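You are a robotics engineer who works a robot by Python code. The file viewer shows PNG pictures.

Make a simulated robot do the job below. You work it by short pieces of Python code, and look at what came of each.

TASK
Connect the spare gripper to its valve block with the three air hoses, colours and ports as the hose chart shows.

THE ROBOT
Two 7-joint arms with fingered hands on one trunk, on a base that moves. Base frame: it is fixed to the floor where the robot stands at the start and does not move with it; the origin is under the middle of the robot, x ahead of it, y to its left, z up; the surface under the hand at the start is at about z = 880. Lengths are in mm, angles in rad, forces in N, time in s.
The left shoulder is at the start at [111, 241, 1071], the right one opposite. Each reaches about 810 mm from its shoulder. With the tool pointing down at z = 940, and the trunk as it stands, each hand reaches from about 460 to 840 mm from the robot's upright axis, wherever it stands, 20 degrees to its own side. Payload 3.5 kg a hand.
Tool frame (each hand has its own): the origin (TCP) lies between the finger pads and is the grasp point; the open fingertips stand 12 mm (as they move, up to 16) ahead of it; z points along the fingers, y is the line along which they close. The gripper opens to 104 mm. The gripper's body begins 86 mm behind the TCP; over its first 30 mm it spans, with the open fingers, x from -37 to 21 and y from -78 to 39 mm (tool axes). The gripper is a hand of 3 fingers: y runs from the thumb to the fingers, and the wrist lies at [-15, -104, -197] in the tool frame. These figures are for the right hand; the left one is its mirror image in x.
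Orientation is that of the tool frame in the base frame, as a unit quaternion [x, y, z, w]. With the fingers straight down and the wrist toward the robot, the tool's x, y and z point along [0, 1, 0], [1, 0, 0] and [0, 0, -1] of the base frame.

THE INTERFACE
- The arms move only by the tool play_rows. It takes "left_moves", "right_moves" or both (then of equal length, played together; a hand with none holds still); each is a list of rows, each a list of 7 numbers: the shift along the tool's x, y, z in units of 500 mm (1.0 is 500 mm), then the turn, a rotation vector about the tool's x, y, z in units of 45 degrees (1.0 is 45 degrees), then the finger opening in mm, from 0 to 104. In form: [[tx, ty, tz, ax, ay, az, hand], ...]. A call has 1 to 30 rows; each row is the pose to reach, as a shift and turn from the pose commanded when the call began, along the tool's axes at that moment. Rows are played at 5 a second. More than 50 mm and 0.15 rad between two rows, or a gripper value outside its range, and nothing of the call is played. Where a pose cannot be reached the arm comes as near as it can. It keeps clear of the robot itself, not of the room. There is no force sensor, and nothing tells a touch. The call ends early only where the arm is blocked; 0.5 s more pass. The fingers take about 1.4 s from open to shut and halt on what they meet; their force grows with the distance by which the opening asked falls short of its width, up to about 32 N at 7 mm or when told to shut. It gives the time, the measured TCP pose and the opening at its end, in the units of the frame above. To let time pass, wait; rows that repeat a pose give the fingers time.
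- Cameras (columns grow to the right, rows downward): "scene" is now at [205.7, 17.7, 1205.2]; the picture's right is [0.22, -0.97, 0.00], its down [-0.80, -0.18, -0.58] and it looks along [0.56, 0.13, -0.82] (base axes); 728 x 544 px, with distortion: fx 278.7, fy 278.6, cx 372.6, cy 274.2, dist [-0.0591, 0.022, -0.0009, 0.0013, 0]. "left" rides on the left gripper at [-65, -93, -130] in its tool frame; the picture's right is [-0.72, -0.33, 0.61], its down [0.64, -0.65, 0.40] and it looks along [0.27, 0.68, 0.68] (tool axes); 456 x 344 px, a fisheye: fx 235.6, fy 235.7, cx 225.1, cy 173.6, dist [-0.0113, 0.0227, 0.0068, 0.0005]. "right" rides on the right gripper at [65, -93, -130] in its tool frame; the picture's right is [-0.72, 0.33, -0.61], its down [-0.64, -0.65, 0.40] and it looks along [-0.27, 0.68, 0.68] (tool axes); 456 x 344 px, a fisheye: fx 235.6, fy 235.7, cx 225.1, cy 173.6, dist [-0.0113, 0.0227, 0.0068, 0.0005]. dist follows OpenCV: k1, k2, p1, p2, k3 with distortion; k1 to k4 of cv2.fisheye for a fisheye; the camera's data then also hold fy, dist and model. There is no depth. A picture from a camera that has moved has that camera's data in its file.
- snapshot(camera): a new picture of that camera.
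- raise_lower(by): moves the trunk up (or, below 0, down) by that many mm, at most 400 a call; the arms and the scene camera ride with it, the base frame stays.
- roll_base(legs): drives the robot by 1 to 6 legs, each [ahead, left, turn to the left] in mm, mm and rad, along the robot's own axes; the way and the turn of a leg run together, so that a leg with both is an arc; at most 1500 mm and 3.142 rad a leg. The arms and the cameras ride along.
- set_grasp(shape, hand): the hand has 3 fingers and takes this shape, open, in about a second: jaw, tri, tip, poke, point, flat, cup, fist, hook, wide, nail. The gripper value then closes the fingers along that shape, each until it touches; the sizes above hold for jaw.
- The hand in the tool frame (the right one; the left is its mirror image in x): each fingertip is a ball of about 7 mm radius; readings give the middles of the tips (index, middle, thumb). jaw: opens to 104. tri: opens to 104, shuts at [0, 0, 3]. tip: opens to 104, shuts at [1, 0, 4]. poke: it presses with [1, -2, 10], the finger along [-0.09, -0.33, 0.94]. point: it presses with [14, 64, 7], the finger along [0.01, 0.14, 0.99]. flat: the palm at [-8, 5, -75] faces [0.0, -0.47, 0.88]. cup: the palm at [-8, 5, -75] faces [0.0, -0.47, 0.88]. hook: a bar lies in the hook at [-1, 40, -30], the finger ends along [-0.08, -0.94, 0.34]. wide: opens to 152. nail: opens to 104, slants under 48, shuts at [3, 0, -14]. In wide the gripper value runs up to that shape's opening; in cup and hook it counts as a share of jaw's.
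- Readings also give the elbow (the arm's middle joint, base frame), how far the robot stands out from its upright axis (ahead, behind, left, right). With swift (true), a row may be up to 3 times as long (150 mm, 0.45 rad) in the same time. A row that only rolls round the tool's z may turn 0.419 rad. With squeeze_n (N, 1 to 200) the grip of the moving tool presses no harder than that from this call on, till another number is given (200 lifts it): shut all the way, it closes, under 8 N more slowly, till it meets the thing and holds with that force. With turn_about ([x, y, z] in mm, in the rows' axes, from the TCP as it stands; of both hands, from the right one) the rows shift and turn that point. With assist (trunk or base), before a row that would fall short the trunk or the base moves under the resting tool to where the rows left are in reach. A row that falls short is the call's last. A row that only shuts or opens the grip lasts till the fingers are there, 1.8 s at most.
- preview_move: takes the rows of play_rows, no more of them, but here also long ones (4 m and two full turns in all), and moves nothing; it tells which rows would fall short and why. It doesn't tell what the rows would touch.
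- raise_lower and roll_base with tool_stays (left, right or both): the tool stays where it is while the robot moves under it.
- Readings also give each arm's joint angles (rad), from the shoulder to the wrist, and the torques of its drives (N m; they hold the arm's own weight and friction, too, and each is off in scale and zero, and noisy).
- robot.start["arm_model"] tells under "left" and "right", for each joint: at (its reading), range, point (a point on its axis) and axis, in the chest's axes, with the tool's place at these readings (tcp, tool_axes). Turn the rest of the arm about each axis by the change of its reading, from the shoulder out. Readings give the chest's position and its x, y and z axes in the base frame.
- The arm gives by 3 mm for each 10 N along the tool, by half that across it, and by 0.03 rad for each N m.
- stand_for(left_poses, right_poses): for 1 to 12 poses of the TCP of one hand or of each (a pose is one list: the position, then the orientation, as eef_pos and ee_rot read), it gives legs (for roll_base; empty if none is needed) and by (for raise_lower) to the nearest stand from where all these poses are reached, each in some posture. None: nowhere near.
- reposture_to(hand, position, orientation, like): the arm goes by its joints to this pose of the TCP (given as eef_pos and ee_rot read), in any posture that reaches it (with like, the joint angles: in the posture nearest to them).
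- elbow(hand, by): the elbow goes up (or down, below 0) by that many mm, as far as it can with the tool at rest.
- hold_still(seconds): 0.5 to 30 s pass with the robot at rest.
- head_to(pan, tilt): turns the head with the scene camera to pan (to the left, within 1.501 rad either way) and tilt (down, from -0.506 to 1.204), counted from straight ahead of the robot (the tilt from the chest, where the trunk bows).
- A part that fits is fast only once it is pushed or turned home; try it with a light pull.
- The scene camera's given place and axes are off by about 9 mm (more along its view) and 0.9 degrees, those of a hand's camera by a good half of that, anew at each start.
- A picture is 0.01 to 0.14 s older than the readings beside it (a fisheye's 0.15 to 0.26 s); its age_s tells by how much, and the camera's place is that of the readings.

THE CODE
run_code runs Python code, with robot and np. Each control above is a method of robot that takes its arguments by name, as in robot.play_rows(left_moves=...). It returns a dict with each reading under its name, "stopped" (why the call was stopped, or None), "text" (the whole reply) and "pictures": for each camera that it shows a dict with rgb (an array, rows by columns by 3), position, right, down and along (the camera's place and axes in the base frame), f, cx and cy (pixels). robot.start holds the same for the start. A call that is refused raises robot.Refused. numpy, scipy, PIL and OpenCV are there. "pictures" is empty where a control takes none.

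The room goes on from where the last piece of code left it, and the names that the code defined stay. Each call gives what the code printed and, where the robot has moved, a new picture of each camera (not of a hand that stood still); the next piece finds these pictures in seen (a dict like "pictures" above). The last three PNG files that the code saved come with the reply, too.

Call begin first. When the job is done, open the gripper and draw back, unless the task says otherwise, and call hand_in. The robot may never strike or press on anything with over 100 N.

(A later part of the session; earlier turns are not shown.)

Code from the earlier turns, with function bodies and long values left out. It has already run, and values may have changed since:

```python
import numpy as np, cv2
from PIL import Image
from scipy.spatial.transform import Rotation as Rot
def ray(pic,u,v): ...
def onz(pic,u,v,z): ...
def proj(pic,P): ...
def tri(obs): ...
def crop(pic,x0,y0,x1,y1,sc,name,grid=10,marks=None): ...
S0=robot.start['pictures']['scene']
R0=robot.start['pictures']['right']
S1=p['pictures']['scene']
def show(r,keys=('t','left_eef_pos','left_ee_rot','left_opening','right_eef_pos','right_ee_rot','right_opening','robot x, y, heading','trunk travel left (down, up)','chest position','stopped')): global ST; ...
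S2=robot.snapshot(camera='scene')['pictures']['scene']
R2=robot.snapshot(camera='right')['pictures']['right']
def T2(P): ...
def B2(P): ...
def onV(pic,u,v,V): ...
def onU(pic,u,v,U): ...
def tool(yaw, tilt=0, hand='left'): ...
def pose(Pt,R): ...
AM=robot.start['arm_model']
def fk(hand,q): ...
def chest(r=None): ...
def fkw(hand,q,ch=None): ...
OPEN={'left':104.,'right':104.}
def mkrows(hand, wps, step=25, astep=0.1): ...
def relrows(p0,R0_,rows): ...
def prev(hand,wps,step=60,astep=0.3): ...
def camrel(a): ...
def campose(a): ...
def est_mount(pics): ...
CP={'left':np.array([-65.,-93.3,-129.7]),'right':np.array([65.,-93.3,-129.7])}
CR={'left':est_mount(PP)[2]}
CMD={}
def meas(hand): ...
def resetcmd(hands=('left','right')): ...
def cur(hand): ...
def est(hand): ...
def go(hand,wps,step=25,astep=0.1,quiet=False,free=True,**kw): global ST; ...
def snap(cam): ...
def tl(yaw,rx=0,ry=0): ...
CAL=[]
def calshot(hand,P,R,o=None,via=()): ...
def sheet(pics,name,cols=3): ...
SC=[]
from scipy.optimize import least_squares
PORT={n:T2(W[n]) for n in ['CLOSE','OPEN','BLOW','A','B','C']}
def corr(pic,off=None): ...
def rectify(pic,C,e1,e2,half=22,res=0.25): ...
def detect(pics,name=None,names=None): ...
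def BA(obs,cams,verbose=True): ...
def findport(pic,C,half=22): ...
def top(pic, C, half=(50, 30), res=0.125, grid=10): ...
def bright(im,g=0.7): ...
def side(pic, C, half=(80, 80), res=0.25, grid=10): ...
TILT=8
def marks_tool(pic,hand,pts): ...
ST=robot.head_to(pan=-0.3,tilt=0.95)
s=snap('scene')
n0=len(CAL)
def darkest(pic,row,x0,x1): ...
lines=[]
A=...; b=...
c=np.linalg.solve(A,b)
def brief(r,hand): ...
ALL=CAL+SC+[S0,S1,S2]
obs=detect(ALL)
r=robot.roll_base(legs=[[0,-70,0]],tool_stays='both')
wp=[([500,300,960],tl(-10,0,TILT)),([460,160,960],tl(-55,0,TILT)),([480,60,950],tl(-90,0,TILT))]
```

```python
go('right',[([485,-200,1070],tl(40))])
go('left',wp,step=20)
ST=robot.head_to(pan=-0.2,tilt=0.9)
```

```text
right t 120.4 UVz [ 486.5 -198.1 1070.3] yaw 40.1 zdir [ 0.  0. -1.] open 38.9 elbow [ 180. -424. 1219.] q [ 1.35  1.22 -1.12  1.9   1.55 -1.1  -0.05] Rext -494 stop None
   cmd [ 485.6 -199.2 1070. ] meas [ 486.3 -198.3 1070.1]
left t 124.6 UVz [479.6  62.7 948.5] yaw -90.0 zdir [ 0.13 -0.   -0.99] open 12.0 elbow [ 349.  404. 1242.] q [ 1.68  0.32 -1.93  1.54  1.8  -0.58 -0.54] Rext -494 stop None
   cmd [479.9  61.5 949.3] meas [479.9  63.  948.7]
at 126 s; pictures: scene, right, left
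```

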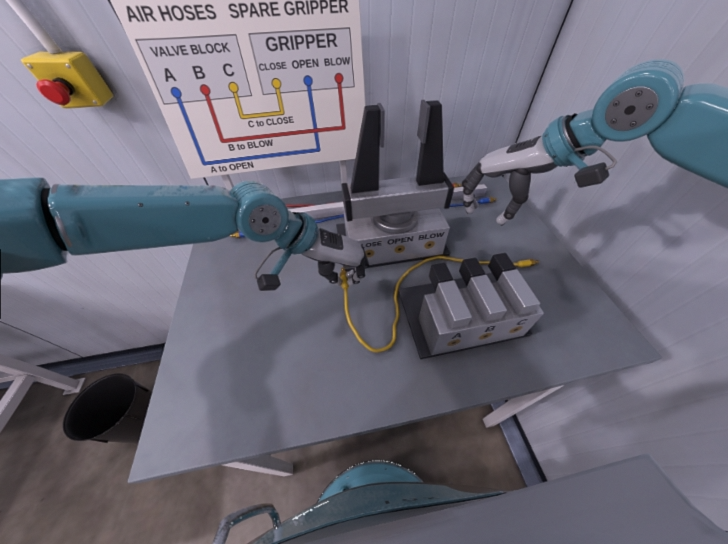

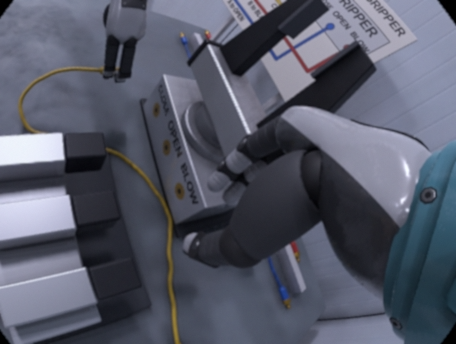

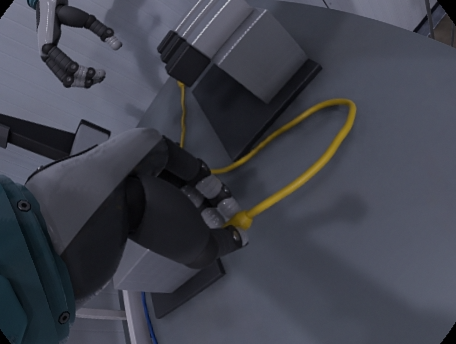

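```python
def zoom(pic,P,half=45,size=600,marks=None,g=0.75):
    # virtual pinhole view centred on table point P, upright, 'half' mm at its distance
    pc=corr(pic);P=np.array(P,float);d=P-T2(pc['position']);d/=np.linalg.norm(d)
    e1=np.cross(d,[0,0,1.]);e1/=np.linalg.norm(e1);e2=np.cross(d,e1)
    res=2*half/size
    im,X,Y=rectify(pc,P,e1,e2,half,res);im=np.ascontiguousarray(bright(im,g))[:size,:size].copy()
    o=T2(pc['position'])
    def topx(Q):
        Q=np.atleast_2d(Q)-o;t=((P-o)@d)/(Q@d);Q=Q*t[:,None]+o-P
        return np.stack([(Q@e1+half)/res,(Q@e2+half)/res],1)
    def topic(x,y): return proj(pc,B2(P+e1*(x*res-half)+e2*(y*res-half)))[0]
    if marks is not None:
        for m in topx(np.array(marks)): cv2.drawMarker(im,(int(round(m[0])),int(round(m[1]))),(0,255,0),cv2.MARKER_CROSS,9,1)
    return im,topx,topic
def views(P,cams=('scene','right','left'),half=45,marks=None,name='a.png'):
    global VW
    VW={}
    for c in cams:
        a=snap(c);im,topx,topic=zoom(a,P,half,marks=marks);VW[c]=(a,topx,topic,im)
    Image.fromarray(np.hstack([VW[c][3] for c in cams])).save(name)
def tp(hand,pts):
    p_,R_=est(hand);return T2(p_+R_.apply(pts))
ax=np.array([np.cos(np.radians(8)),0,np.sin(np.radians(8))]);c0=np.array([0,1.5,3.])
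views(tp('left',[10,0,0]),marks=tp('left',[c0+ax*t for t in(-16.5,13,23,37)]))
print(ST['left_fingertips'])
```

```text
[[-5.0, 9.7, 1.7], [11.7, 11.1, 2.3], [-0.6, -12.0, 1.1]]
at 126 s; pictures: a.png
```

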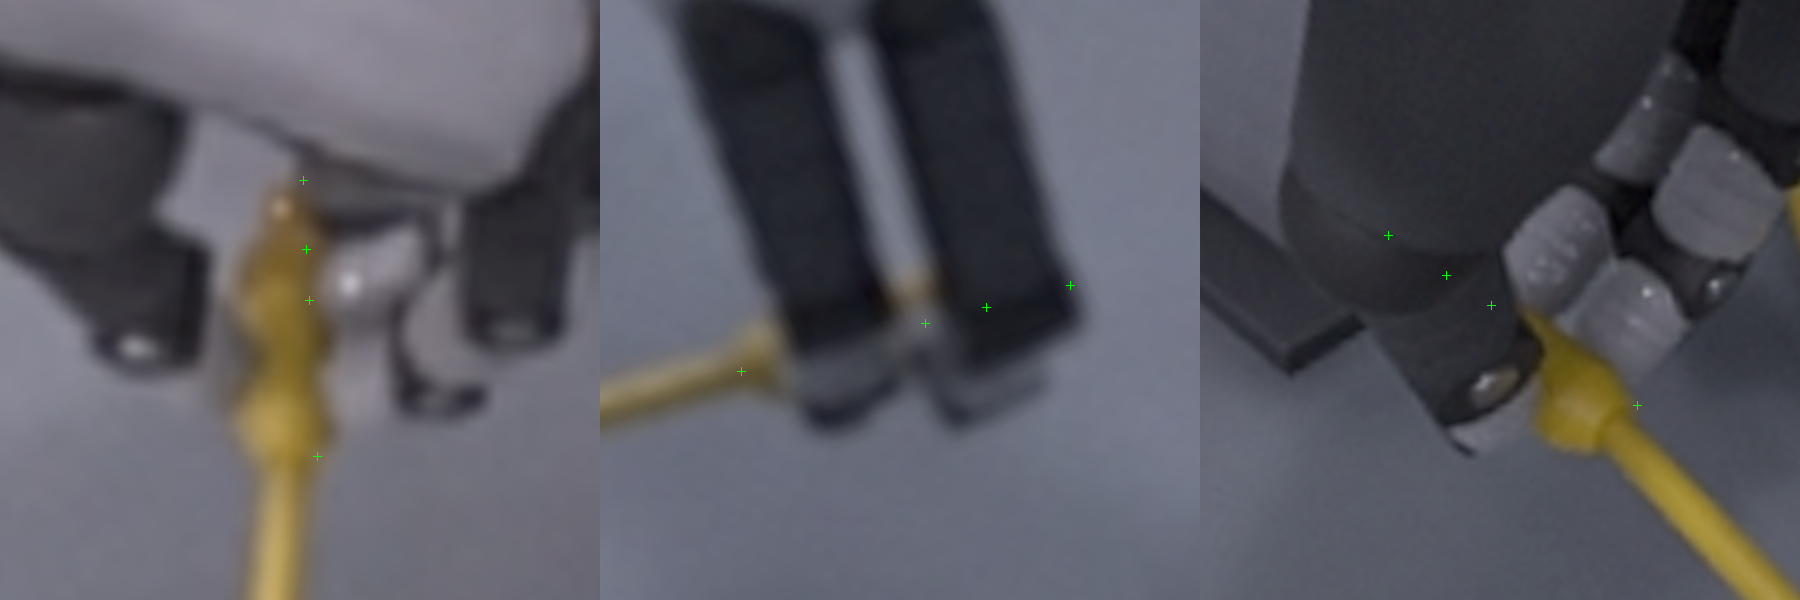

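```python
def trv(d):
    P,e=tri([(corr(VW[c][0]),*VW[c][2](*xy)) for c,xy in d.items()]);return T2(P),np.round(e,1)
def intool(hand,P):
    p_,R_=est(hand);return R_.inv().apply(B2(P)-p_)
P,e=trv(dict(scene=(284,460),right=(135,357),left=(410,425)));print(P,e,intool('left',P))
# search observer poses for the right hand
def ik(hand,p,R,q0,ch=None):
    m=AM[hand];lo,hi=np.array(m['range']).T
    def f(q):
        a,b,_=fkw(hand,q,ch);return np.concatenate([a-p,300*Rot.from_matrix(b.T@R.as_matrix()).as_rotvec(),0.3*(q-q0)])
    s=least_squares(f,np.clip(q0,lo+.011,hi-.011),bounds=(lo+.01,hi-.01),max_nfev=40);return s.x,np.linalg.norm(s.fun[:6])
for P_,R_ in [([540,-235,960],tl(105)),([540,-235,960],tl(90)),([550,-240,940],tl(90,0,-10)),([550,-240,940],tl(90,0,10)),([560,-250,940],tl(90,-15,0))]:
    q,e=ik('right',B2(P_),R_,np.array(ST['right_joint angles']))
    print(P_,'cam',T2(B2(P_)+R_.apply(CP['right'])).round(0),'err',round(e,1),'joints',T2(fkw('right',q)[2][[3,5]]).round(0).tolist(),q.round(2))
```

```text
[464.719  65.228 945.008] [0.2 0.  0.2] [-15.796  -3.273   2.179]
[540, -235, 960] cam [ 501. -342. 1090.] err 0.0 joints [[304.0, -307.0, 1182.0], [582.0, -332.0, 1157.0]] [ 1.37  0.64 -1.19  0.68  1.89 -1.68 -1.81]
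[540, -235, 960] cam [ 475. -328. 1090.] err 0.0 joints [[276.0, -341.0, 1173.0], [555.0, -339.0, 1157.0]] [ 1.29  0.78 -1.13  0.94  1.9  -1.49 -1.5 ]
[550, -240, 940] cam [ 463. -333. 1056.] err 0.0 joints [[252.0, -361.0, 1162.0], [531.0, -344.0, 1137.0]] [ 1.21  0.86 -1.12  1.08  1.91 -1.29 -1.58]
[550, -240, 940] cam [ 509. -333. 1079.] err 6.2 joints [[334.0, -249.0, 1188.0], [592.0, -342.0, 1134.0]] [ 1.44  0.43 -1.41  0.2   2.06 -1.69 -1.77]
[560, -250, 940] cam [ 495. -374. 1041.] err 11.4 joints [[319.0, -277.0, 1174.0], [563.0, -396.0, 1108.0]] [ 1.38  0.53 -1.33  0.2   2.27 -1.67 -1.97]
at 126 s; pictures: none, as the robot has not moved
```

```python
r=robot.raise_lower(by=-110,tool_stays='both');show(r);resetcmd();brief(r,'left');brief(r,'right')
ST=robot.head_to(pan=-0.2,tilt=0.75)
for P_,R_ in [([630,-260,950],tl(45)),([625,-265,950],tl(60)),([600,-260,950],tl(80))]:
    q,e=ik('right',B2(P_),R_,np.array(ST['right_joint angles']))
    print(P_,'cam',T2(B2(P_)+R_.apply(CP['right'])).round(0),'err',round(e,1),'joints',T2(fkw('right',q)[2][[3,5]]).round(0).tolist(),q.round(2))
prev('right',[([540,-280,1040],tl(50)),([625,-275,950],tl(60))])
```

```text
t: 128.1 | left_eef_pos: [462.3, 146.2, 950.4] | left_ee_rot: [0.994, 0.088, 0.069, -0.005] | left_opening: 11.5 | right_eef_pos: [513.8, -110.7, 1070.7] | right_ee_rot: [0.343, 0.939, 0.003, 0.0] | right_opening: 38.9 | robot x, y, heading: [-13.1, 89.2, 0.174] | trunk travel left (down, up): [-233.0, 521.0] | chest position: [50.1, 102.2, 1139.2] | stopped: None
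left t 128.1 UVz [480.7  63.7 950.4] yaw -89.9 zdir [ 0.14 -0.   -0.99] open 11.5 elbow [ 369.  422. 1203.] q [ 2.02  0.4  -1.85  1.76  1.86 -0.7  -0.36] Rext -497 stop None
right t 128.1 UVz [ 486.8 -198.2 1070.7] yaw 39.9 zdir [ 0.    0.01 -1.  ] open 38.9 elbow [ 213. -422. 1138.] q [ 1.67  1.22 -1.01  1.93  1.7  -1.38  0.04] Rext -497 stop None
[630, -260, 950] cam [ 518. -280. 1080.] err 0.0 joints [[292.0, -368.0, 1098.0], [567.0, -345.0, 1147.0]] [ 1.52  0.89 -1.08  1.14  1.67 -1.24 -0.63]
[625, -265, 950] cam [ 522. -313. 1080.] err 0.0 joints [[310.0, -350.0, 1101.0], [586.0, -363.0, 1147.0]] [ 1.54  0.81 -1.04  0.93  1.76 -1.41 -0.99]
[600, -260, 950] cam [ 520. -341. 1080.] err 0.0 joints [[322.0, -336.0, 1104.0], [597.0, -365.0, 1147.0]] [ 1.56  0.75 -1.02  0.82  1.81 -1.63 -1.32]
5 every row is in reach
right fingertips at the last pose, as now bent (base frame): [[666.0, -136.0, 945.0], [683.0, -140.0, 945.0], [654.0, -188.0, 946.0]]
at 129 s; pictures: scene
```

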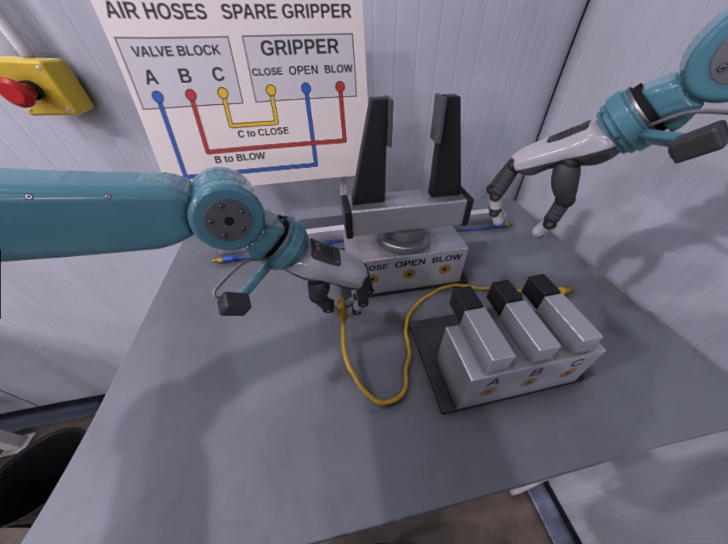

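```python
go('right',[([540,-280,1040],tl(50)),([632,-272,955],tl(55))])
TIP=np.array([37.2,-2,9.6]);RI=tl(-90.6,0,TILT)
def tcp_for(tip_t,R,tip_tool): return T2(B2(tip_t)-R.apply(tip_tool))
t0=PORT['CLOSE']+[-12,0,0]
go('left',[(tcp_for(t0+[-15,0,0],RI,TIP),RI)],step=15)
go('left',[(tcp_for(t0,RI,TIP),RI)],step=8)
ST=robot.hold_still(seconds=0.5)
views(t0+[-12,0,0],marks=list(tp('left',[TIP-ax*t for t in(0,14,24,53.5)]))+[PORT['CLOSE']])
print(ST['left_fingertips'])
```

```text
right t 131.9 UVz [ 632.8 -271.4  954.8] yaw 55.4 zdir [-0.01 -0.   -1.  ] open 38.9 elbow [ 309. -347. 1103.] q [ 1.55  0.8  -1.03  0.92  1.73 -1.39 -0.92] Rext -432 stop None
   cmd [ 632.  -271.9  954.8] meas [ 631.9 -271.7  954.6]
left t 133.4 UVz [495.6  -3.3 932.2] yaw -90.5 zdir [ 0.14 -0.   -0.99] open 5.9 elbow [ 387.  361. 1180.] q [ 1.94  0.18 -1.82  1.53  1.84 -0.7  -0.36] Rext -432 stop None
   cmd [494.8  -2.3 933.4] meas [495.1  -3.5 933. ]
left t 134.4 UVz [509.7   0.5 932. ] yaw -90.5 zdir [ 0.14 -0.   -0.99] open 0.0 elbow [ 387.  356. 1178.] q [ 1.92  0.17 -1.81  1.46  1.89 -0.73 -0.44] Rext -432 stop None
   cmd [509.6  -0.9 933.5] meas [509.9  -0.6 932.9]
[[-5.7, 3.1, 2.8], [6.7, 3.6, 3.0], [0.4, -0.4, 1.6]]
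at 135 s; pictures: scene, right, left, a.png
```

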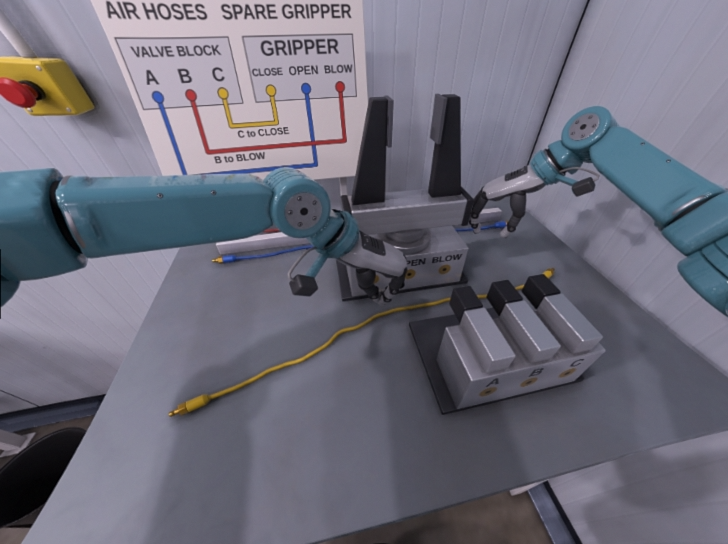

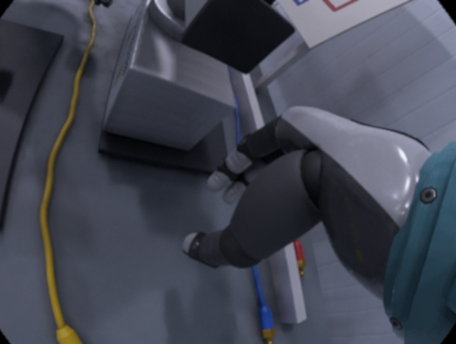

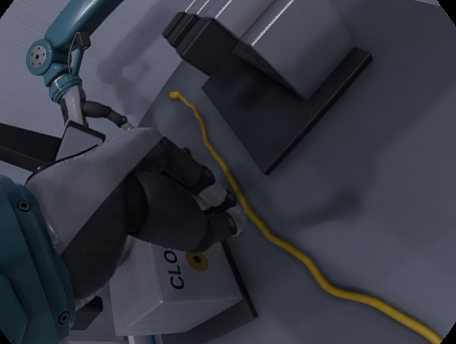

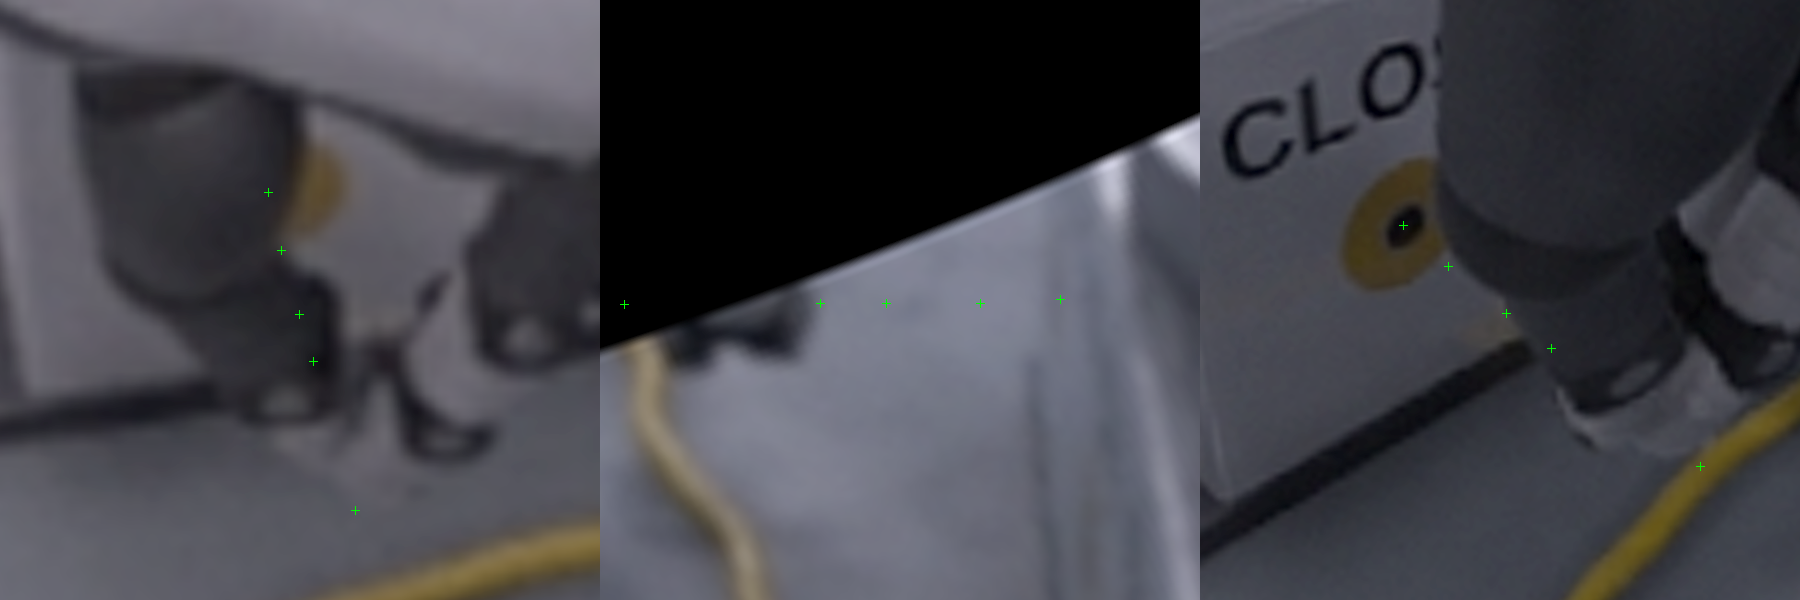

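```python
s=snap('scene');sc=corr(s)
t_,r_=T2(onz(sc,169,414,888.3)),T2(onz(sc,209,397.5,888.3));print(t_,r_)
def plugpose(tip,rear):
    d=np.array(tip[:2],float)-np.array(rear[:2],float);L=np.linalg.norm(d);d/=L
    return np.array(list(np.array(tip[:2])-37*d)+[888.3]),np.degrees(np.arctan2(d[1],d[0])),L
G,hd,L=plugpose(t_,r_);print(G,hd,L)
go('left',[([480,40,960],tl(-90,0,TILT),40),([440,150,980],tl(-45))])
prev('left',[(G+[0,0,80],tl(hd-90)),(G,None)])
```

```text
[391.915 322.427 888.3  ] [406.095 271.683 888.3  ]
[401.873 286.792 888.3  ] 105.61223130285151 52.68860780010498
left t 137.6 UVz [440.2 152.9 981.3] yaw -45.2 zdir [-0.  0. -1.] open 38.7 elbow [ 309.  493. 1268.] q [ 2.35  0.64 -2.06  2.22  1.34 -0.74  0.94] Rext -433 stop None
   cmd [440.1 150.6 980.2] meas [440.3 152.3 980.6]
6 left hand would fall short: row 4, 5, 6 (row 4: joint 4 at its end (1 is at the shoulder); short by 38.0 mm and 0.279 rad; the last pose is in reach with the trunk moved by 50.0 mm; with assist the robot looks for a place from which the rows are in reach)
left fingertips at the last pose, as now bent (base frame): [[374.0, 360.0, 885.0], [367.0, 375.0, 885.0], [322.0, 341.0, 886.0]]
at 138 s; pictures: scene, left
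```

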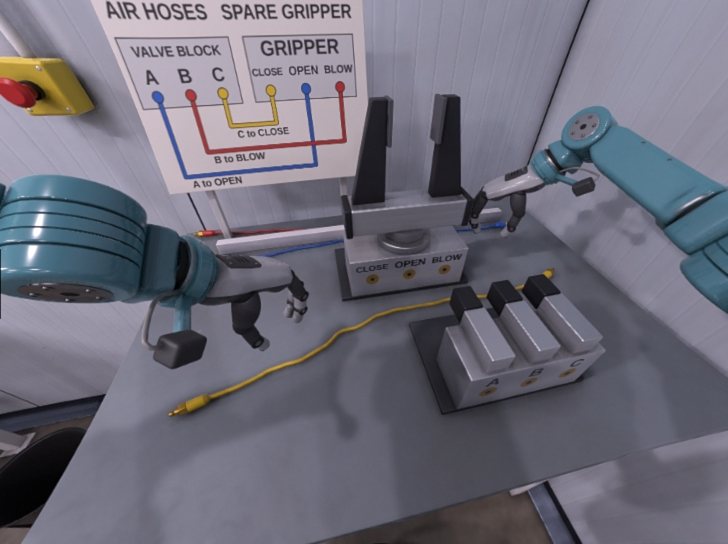

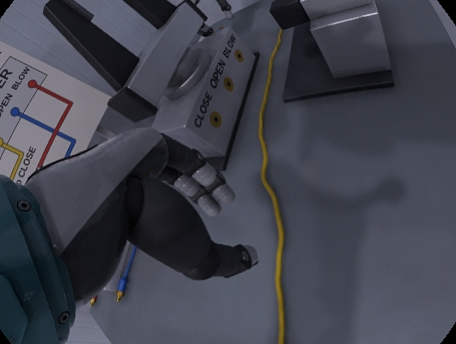

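```python
go('right',[([605,-268,960],tl(72))])
r=robot.roll_base(legs=[[0,-45,0]],tool_stays='both');ST=r
r=robot.raise_lower(by=45,tool_stays='both');show(r);resetcmd();brief(r,'left');brief(r,'right')
prev('left',[(G+[20,0,60],tl(hd-90-20)),(G+[0,0,40],tl(hd-90)),(G,None),(G+[0,0,30],None),([460,160,950],tl(-50)),([500,0,933],tl(-90)),([540,0,933],None)])
```

```text
right t 138.7 UVz [ 605.2 -269.3  960.6] yaw 72.0 zdir [ 0. -0. -1.] open 38.9 elbow [ 313. -346. 1107.] q [ 1.57  0.8  -1.03  0.88  1.81 -1.56 -1.19] Rext -434 stop None
   cmd [ 605.  -268.5  960.1] meas [ 605.1 -269.4  960.3]
t: 141.9 | left_eef_pos: [406.6, 228.0, 980.0] | left_ee_rot: [0.888, 0.459, 0.001, -0.001] | left_opening: 38.7 | right_eef_pos: [643.5, -158.6, 959.3] | right_ee_rot: [0.071, 0.998, -0.001, 0.001] | right_opening: 38.9 | robot x, y, heading: [-8.0, 49.3, 0.179] | trunk travel left (down, up): [-278.0, 476.0] | chest position: [43.4, 56.9, 1182.2] | stopped: None
left t 141.9 UVz [440.  153.9 980. ] yaw -45.3 zdir [ 0.  0. -1.] open 38.7 elbow [ 287.  483. 1280.] q [ 2.22  0.77 -2.16  2.22  1.22 -0.68  0.84] Rext -445 stop None
right t 141.9 UVz [ 606.2 -267.9  959.3] yaw 71.9 zdir [ 0. -0. -1.] open 38.9 elbow [ 309. -371. 1132.] q [ 1.45  0.72 -1.05  0.91  1.79 -1.44 -1.15] Rext -445 stop None
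15 every row is in reach
left fingertips at the last pose, as now bent (base frame): [[532.0, 67.0, 929.0], [548.0, 70.0, 929.0], [528.0, 122.0, 930.0]]
at 142 s; pictures: scene, right
```

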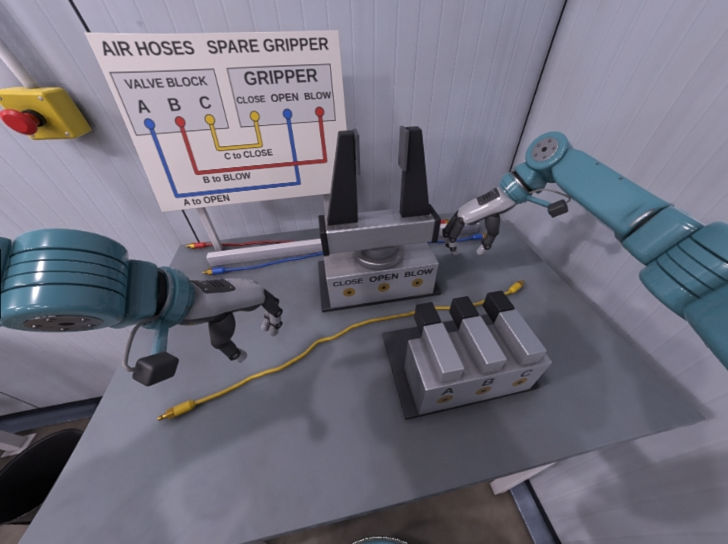

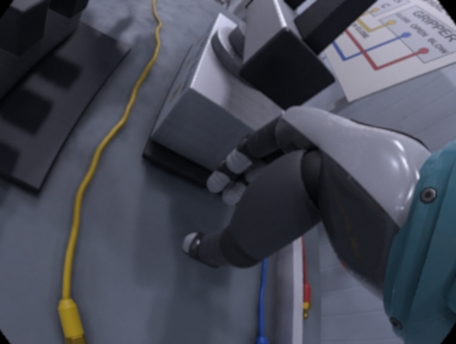

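```python
def fakepic(hand,P,R):
    base=[p for p in CAL if p['cam']==hand][0];q=dict(base)
    q['position']=B2(P)+R.apply(CP[hand]);q['right'],q['down'],q['along']=(R*CR[hand]).as_matrix().T;return corr(q)
for P_,R_ in [([605,-268,960],tl(72,-12)),([600,-255,970],tl(75,-12)),([590,-250,970],tl(80,-12))]:
    f=fakepic('right',P_,R_);print(T2(f['position']).round(0),proj(f,B2([PORT['CLOSE'],PORT['OPEN'],PORT['BLOW']])).round(0).tolist(),ik('right',B2(P_),R_,np.array(ST['right_joint angles'])))
go('right',[([598,-258,970],tl(75,-12))])
def plugview(pic,G,hd,half=(45,25),res=0.125):
    a=np.radians(hd);d=np.array([np.cos(a),np.sin(a),0]);n=np.array([-np.sin(a),np.cos(a),0])
    im,X,Y=rectify(corr(pic),np.array(G,float)+d*8,d,-n,half,res);im=np.ascontiguousarray(bright(im))
    px=lambda s,t:(int(round((s-8+half[0])/res)),int(round((-t+half[1])/res)))
    out=[(37,0),(36,2.3),(34,3),(23,3),(23,8),(13,8),(-9.5,8),(-16.5,4),(-16.5,0)]
    for sg in(1,-1):
        for s_,t_ in out: cv2.drawMarker(im,px(s_,sg*t_),(0,255,0),cv2.MARKER_CROSS,7,1)
    for s_ in range(-30,51,10): cv2.line(im,px(s_,half[1]),px(s_,half[1]-1.5),(0,255,0),1);cv2.putText(im,str(s_),(px(s_,0)[0]-8,24),0,0.4,(0,255,0),1)
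    for t_ in range(-20,21,10): cv2.line(im,(0,px(0,t_)[1]),(10,px(0,t_)[1]),(0,255,0),1);cv2.putText(im,str(t_),(12,px(0,t_)[1]+4),0,0.4,(0,255,0),1)
    return im
def checkplug(pics,G,hd,name='a.png'): Image.fromarray(np.hstack([plugview(p,G,hd) for p in pics])).save(name)
def adj(G,hd,ds,dt,dh=0):
    a=np.radians(hd);return G+ds*np.array([np.cos(a),np.sin(a),0])+dt*np.array([-np.sin(a),np.cos(a),0]),hd+dh
go('left',[(G+[20,0,70],tl(hd-90-20)),(adj(G,hd,25,-15)[0]+[0,0,35],tl(hd-90))])
ST=robot.hold_still(seconds=0.5);a=snap('left');checkplug([a,s],G,hd)
```

```text
[ 515. -363. 1068.] [[178.0, 66.0], [172.0, 84.0], [162.0, 110.0]] (array([ 1.357,  0.759, -0.935,  0.872,  1.94 , -1.41 , -1.276]), np.float64(0.00011545264358885637))
[ 515. -354. 1078.] [[183.0, 80.0], [175.0, 99.0], [164.0, 127.0]] (array([ 1.372,  0.752, -0.939,  0.903,  1.945, -1.439, -1.269]), np.float64(0.00010270289575415365))
[ 514. -356. 1078.] [[198.0, 92.0], [190.0, 110.0], [178.0, 137.0]] (array([ 1.377,  0.741, -0.942,  0.893,  1.959, -1.5  , -1.327]), np.float64(0.00014309635171099274))
right t 143.2 UVz [ 598.6 -257.7  969.8] yaw 75.3 zdir [ 0.05  0.2  -0.98] open 38.9 elbow [ 299. -381. 1114.] q [ 1.37  0.75 -0.93  0.9   1.94 -1.45 -1.28] Rext -463 stop None
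   cmd [ 598.1 -258.   969.5] meas [ 598.3 -258.   969.1]
left t 146.4 UVz [409.7 314.4 924.6] yaw 15.8 zdir [ 0.  0. -1.] open 38.7 elbow [ 222.  550. 1206.] q [ 1.94  1.14 -2.12  2.48  0.7  -1.38  1.78] Rext -461 stop None
   cmd [409.4 314.7 923.8] meas [409.3 314.5 924.3]
at 147 s; pictures: scene, right, left, a.png
```

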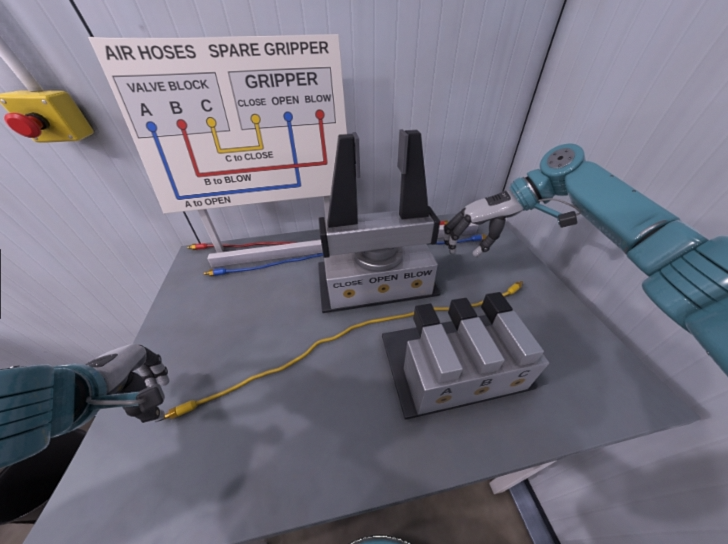

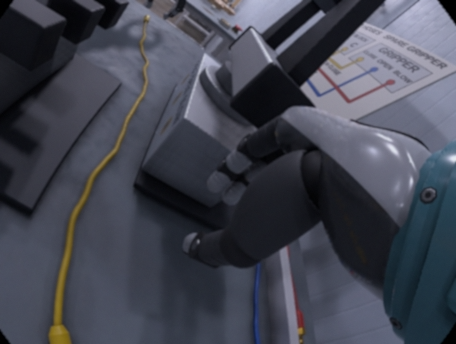

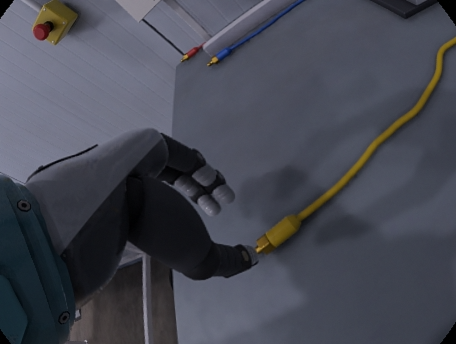

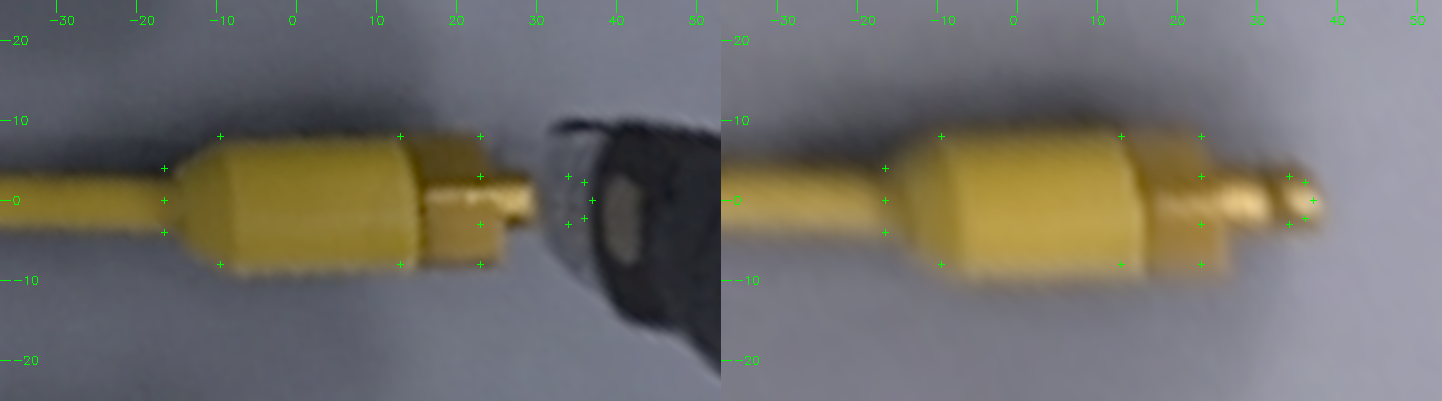

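```python
G,hd=adj(G,hd,0.7,-0.3,1);TILT=4
RG=tl(hd-90,0,TILT)
go('left',[(G+[0,0,20],RG,32)],step=12)
for z in (893,890,888):
    go('left',[([G[0],G[1],z],RG,32)],free=False,quiet=True);print(z,T2(meas('left')[0]).round(1),ST['left_fingertips'],ST['left_joint torques'])
go('left',[(None,None,0),(None,None,0)],free=False,squeeze_n=15)
print(ST['left_fingertips'],ST['left_joint torques'])
go('left',[(G+[0,0,30],None)],step=8)
print(ST['left_fingertips'])
views(tp('left',[10,0,0]),cams=('scene','left'),marks=tp('left',[np.array([0,0,0.])+np.array([np.cos(np.radians(TILT)),0,np.sin(np.radians(TILT))])*t for t in(-16.5,13,23,37)]))
```

```text
left t 148.6 UVz [402.3 288.7 906.9] yaw 16.7 zdir [-0.02  0.06 -1.  ] open 31.9 elbow [ 265.  519. 1203.] q [ 1.9   0.95 -2.13  2.48  0.7  -1.52  1.94] Rext -462 stop None
   cmd [402.  287.9 907.9] meas [402.  288.6 907. ]
893 [403.3 287.5 894. ] [[-5.9, 22.5, 3.4], [11.5, 23.2, 3.3], [-0.6, -23.8, 3.2]] [9.93, 0.47, 4.24, 0.95, -0.48, -0.11, 0.11]
890 [402.2 288.2 892.3] [[-5.9, 22.5, 3.4], [11.5, 23.2, 3.3], [-0.6, -23.8, 3.2]] [7.98, -0.83, 3.56, 0.38, -0.28, 0.03, 0.13]
888 [402.4 288.1 892. ] [[-5.9, 22.5, 3.4], [11.5, 23.2, 3.3], [-0.6, -23.8, 3.2]] [5.99, -0.57, 1.99, 0.71, 0.4, 0.55, 0.08]
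left t 151.6 UVz [405.5 289.9 892.9] yaw 17.0 zdir [-0.01  0.07 -1.  ] open 9.1 elbow [ 272.  519. 1195.] q [ 1.85  0.93 -2.14  2.45  0.64 -1.51  1.96] Rext -462 stop None
   cmd [402.  287.5 888. ] meas [405.  289.1 892.8]
[[-6.4, 14.7, 5.2], [11.0, 12.5, 5.1], [0.0, -13.6, 3.4]] [4.44, -1.28, 0.63, 1.67, 1.22, 0.72, -0.08]
left t 153.2 UVz [401.6 288.3 917.6] yaw 16.8 zdir [-0.02  0.07 -1.  ] open 0.3 elbow [ 264.  523. 1212.] q [ 1.91  0.95 -2.11  2.48  0.74 -1.52  1.92] Rext -461 stop None
   cmd [402.1 287.8 918.3] meas [402.3 288.4 918.3]
[[-6.2, 3.3, 3.9], [11.2, 1.9, 4.0], [0.0, -4.6, 2.1]]
at 153 s; pictures: scene, left, a.png
```

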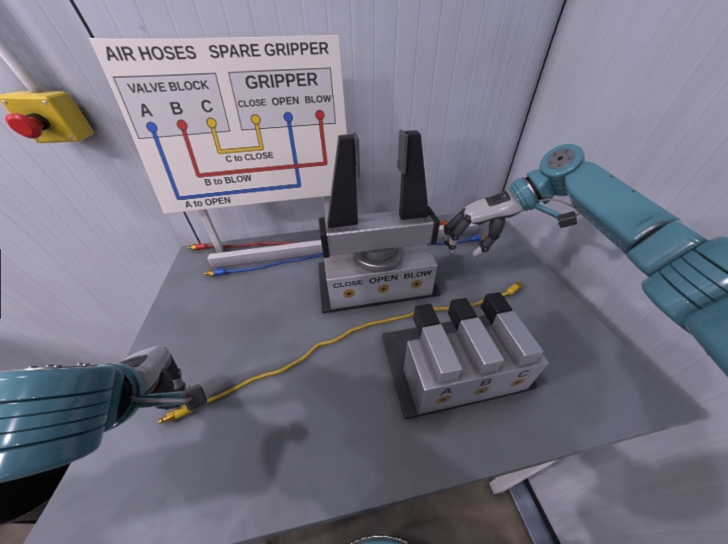

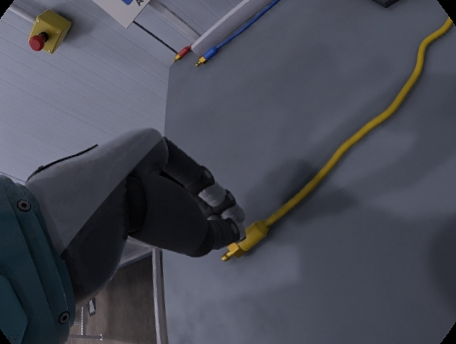

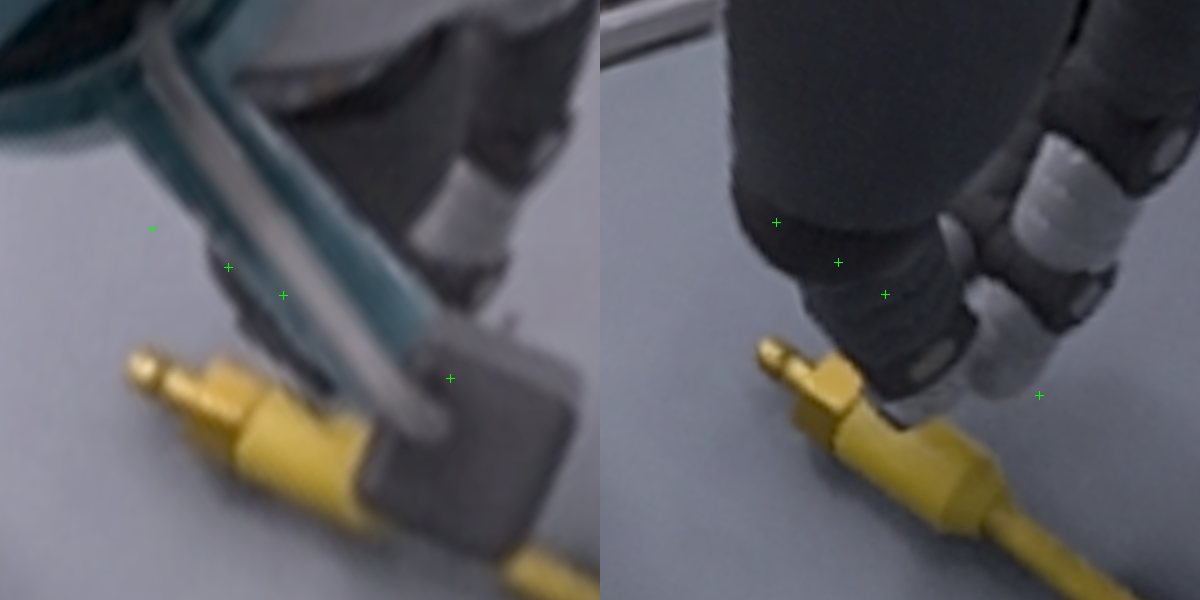

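```python
go('left',[(adj(G,hd,25,-15)[0]+[0,0,35],tl(hd-90),40)])
ST=robot.hold_still(seconds=0.5);a=snap('left');G[2]=889.3;checkplug([a,snap('scene')],G,hd)
```

```text
left t 154.2 UVz [408.7 316.6 923.3] yaw 16.7 zdir [ 0.  0. -1.] open 33.7 elbow [ 220.  550. 1204.] q [ 1.93  1.14 -2.12  2.48  0.69 -1.39  1.8 ] Rext -462 stop None
   cmd [409.2 315.9 923.1] meas [409.2 316.4 922.4]
at 155 s; pictures: scene, left, a.png
```

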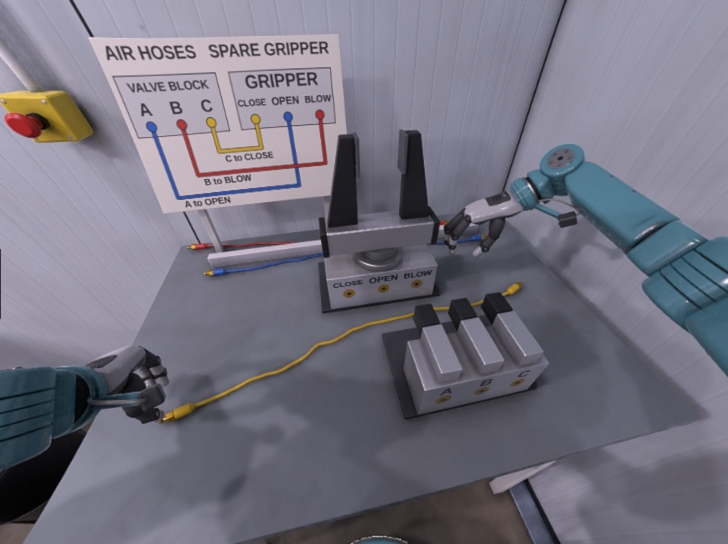

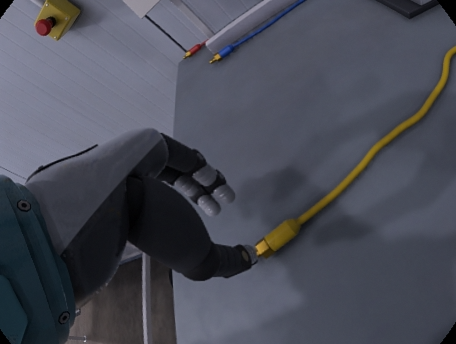

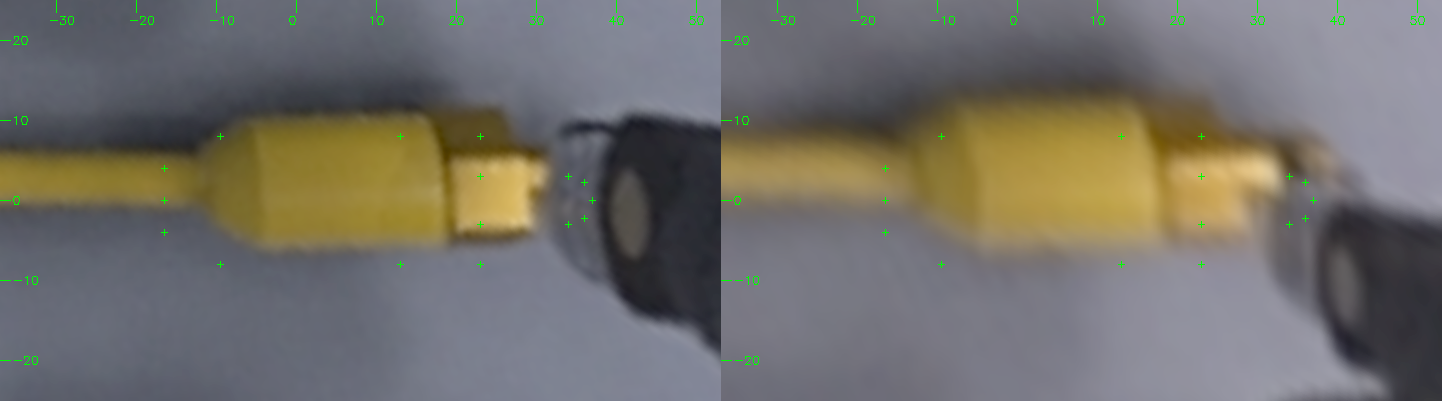

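```python
G,hd=adj(G,hd,3.0,2.7,1.5)
def grab(hand,G,hd,tilt=2,rx=-4,z=892.3,op=30,lift=30,sq=200):
    sg=1 if hand=='left' else -1
    RG=tl(hd-90*sg,rx,tilt*sg)
    go(hand,[([G[0],G[1],z+18],RG,op+2)],step=15,quiet=True)
    go(hand,[([G[0],G[1],z+3],RG,op)],step=8,quiet=True)
    go(hand,[([G[0],G[1],z+1],RG,op)],free=False,quiet=True,squeeze_n=sq)
    print('down',T2(meas(hand)[0]).round(1),ST[hand+'_fingertips'])
    go(hand,[([G[0],G[1],z],RG,20),(None,None,0),(None,None,0)],free=False,quiet=True)
    print('shut',T2(meas(hand)[0]).round(1),ST[hand+'_opening'],ST[hand+'_fingertips'])
    if lift:
        go(hand,[([G[0],G[1],z+lift],None)],step=8)
        print('lift',ST[hand+'_opening'],ST[hand+'_fingertips'])
grab('left',G,hd)
def axpts(c,pitch,yaw=0,sg=1):
    d=np.array([sg*np.cos(np.radians(pitch)),np.sin(np.radians(yaw)),np.sin(np.radians(pitch))]);return [np.array(c)+d*t for t in(-16.5,13,23,37)]
views(tp('left',[10,0,0]),cams=('scene','left'),marks=tp('left',axpts([0,0,3],2)))
```

```text
!! stopped/err None 11.9
t: 155.7
left_eef_pos: [345.2, 366.2, 913.4]
left_ee_rot: [0.521, 0.853, 0.023, 0.0]
left_opening: 31.5
left_shape: jaw
left_fingertips: [[-5.4, 21.7, 3.5], [11.2, 23.4, 3.3], [0.8, -22.9, 3.4]]
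left_joint angles: [1.869, 1.037, -2.121, 2.512, 0.614, -1.494, 1.923]
left_joint torques: [9.16, 0.07, 4.29, 0.67, -0.55, 0.01, 0.11]
left_elbow: [150.8, 572.2, 1198.7]
left hand out of reach, approached as far as the arm can: row 3 (row 3: joint 4 at its end (1 is at the shoulder); short by 10.0 mm and
down [397.3 287.8 894.7] [[-5.6, 22.3, 3.3], [10.8, 22.5, 4.3], [0.1, -23.8, 2.8]]
shut [397.7 287.7 894.4] 5.3 [[-5.8, 6.8, 4.3], [5.8, 8.2, 3.9], [-0.4, -15.3, 3.1]]
!! stopped/err None 22.8
t: 159.9
left_eef_pos: [343.4, 354.7, 898.8]
left_ee_rot: [0.511, 0.859, 0.042, 0.003]
left_opening: 2.6
left_shape: jaw
left_fingertips: [[-5.8, 6.8, 4.3], [12.7, 4.5, 2.5], [-0.6, -16.2, 2.0]]
left_joint angles: [1.805, 0.944, -2.143, 2.508, 0.539, -1.576, 2.035]
left_joint torques: [9.31, -0.48, 3.97, 1.1, -0.58, -0.15, 0.14]
left_elbow: [172.8, 557.0, 1191.2]
left hand out of reach, approached as far as the arm can: row 2 (row 2: joint 4 at its end (1 is at the shoulder); short by 8.0 mm and
left t 159.9 UVz [399.8 289.7 898.8] yaw 18.4 zdir [ 0.06  0.06 -1.  ] open 2.6 elbow [ 267.  519. 1191.] q [ 1.8   0.94 -2.14  2.51  0.54 -1.58  2.04] Rext -461 stop None
   cmd [399.4 289.2 899.6] meas [399.4 289.2 899.6]
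lift 2.6 [[-5.8, 6.8, 4.3], [12.7, 4.5, 2.5], [-0.6, -16.2, 2.0]]
at 160 s; pictures: scene, left, a.png
```

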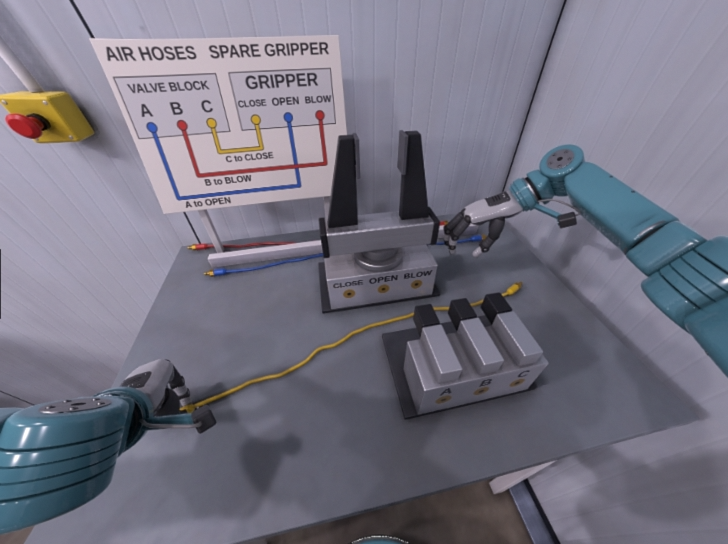

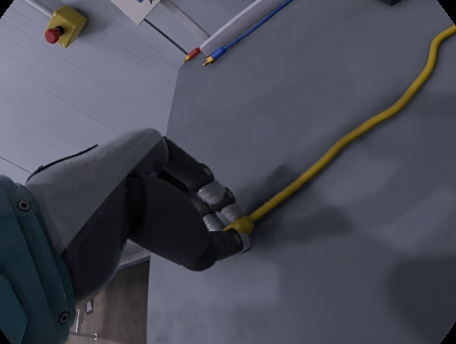

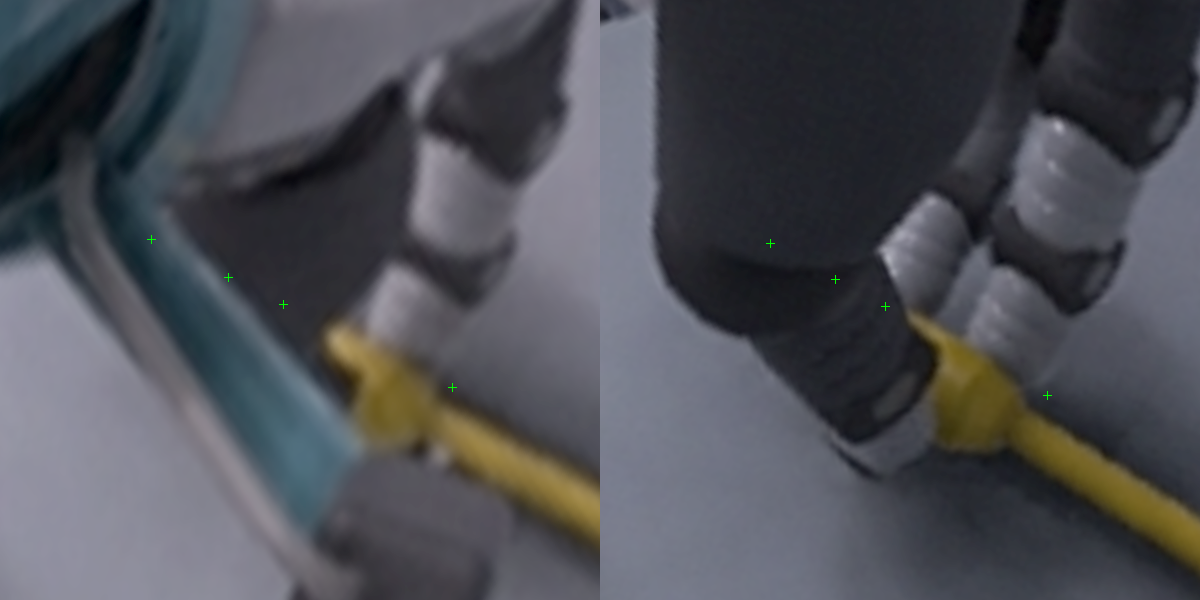

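```python
p_=T2(CMD['left'][0])
go('left',[([p_[0],p_[1],895.5],None,0),(None,None,32)],free=False)
go('left',[([p_[0]+30,p_[1]+10,935],tl(5),40)])
r=robot.roll_base(legs=[[-30,0,0]],tool_stays='both');ST=r;resetcmd()
r=robot.set_grasp(shape='nail',hand='left');ST=r;print(r['text']);OPEN['left']=r['left_opening']
for o in (48,36,26,16):
    go('left',[(None,None,o),(None,None,o)],quiet=True);print(o,ST['left_opening'],ST['left_fingertips'])
    if o==26: a=snap('left');s=snap('scene')
go('left',[(None,None,26)],quiet=True)
crop(a,130,110,330,290,5,'a.png',marks=marks_tool(a,'left',ST['left_fingertips']))
Image.fromarray(zoom(s,tp('left',[0,0,-20]),70)[0]).save('b.png')
```

```text
left t 161.6 UVz [400.  291.  896.1] yaw 18.4 zdir [ 0.06  0.06 -1.  ] open 32.5 elbow [ 269.  519. 1187.] q [ 1.79  0.95 -2.15  2.5   0.52 -1.57  2.04] Rext -461 stop None
   cmd [399.4 289.2 895.5] meas [399.6 290.6 896.2]
left t 162.9 UVz [428.7 301.9 935.3] yaw 4.9 zdir [ 0.  0. -1.] open 39.0 elbow [ 219.  553. 1214.] q [ 1.98  1.14 -2.1   2.42  0.75 -1.23  1.57] Rext -461 stop None
   cmd [429.2 300.  935.4] meas [428.9 300.9 935.9]
t: 165.3
left_eef_pos: [371.4, 370.2, 936.4]
left_ee_rot: [0.61, 0.793, 0.001, 0.0]
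left_opening: 97.5
left_shape: nail
left_fingertips: [[-0.4, 58.4, 2.2], [9.7, -3.7, -42.8], [0.2, -59.6, 2.4]]
left_joint angles: [1.998, 1.082, -2.11, 2.311, 0.794, -1.166, 1.538]
left_joint torques: [9.25, -1.53, 5.18, -0.01, -0.49, 0.17, 0.1]
left_elbow: [105.4, 571.6, 1216.6]
right_eef_pos: [635.3, -150.0, 970.8]
right_ee_rot: [0.041, 0.994, 0.104, 0.003]
right_opening: 38.9
right_shape: jaw
right_fingertips: [[5.9, 26.5, 4.3], [-11.3, 27.6, 3.8], [0.0, -27.9, 2.2]]
right_joint angles: [1.492, 0.559, -0.963, 0.475, 1.902, -1.527, -1.468]
right_joint torques: [15.36, 1.46, 2.55, 2.35, 0.74, 0.05, 0.01]
right_elbow: [359.1, -271.8, 1139.2]
trunk travel left (down, up): [-282.0, 472.0]
robot x, y, heading: [-35.8, 42.0, 0.176]
stands out: [662.0, 240.0, 564.0, 504.0]
chest position: [13.6, 51.7, 1188.0]
chest axes: [[0.9752, 0.1699, -0.142], [-0.1716, 0.9852, 0.0], [0.1399, 0.0244, 0.9899]]
head pan, tilt: [-0.202, 0.752]
48 48.8 [[-0.3, 30.5, -12.2], [9.5, -4.3, -46.3], [-1.1, -32.5, -14.1]]
36 35.8 [[-2.1, 24.9, -14.2], [9.5, -4.3, -46.3], [-1.1, -25.2, -14.9]]
26 25.8 [[-1.3, 20.1, -14.3], [9.3, -3.6, -48.4], [-1.6, -19.9, -15.5]]
16 14.8 [[-3.0, 14.6, -15.0], [9.3, -3.6, -48.4], [-3.0, -14.5, -14.9]]
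at 171 s; pictures: scene, left, a.png, b.png
```

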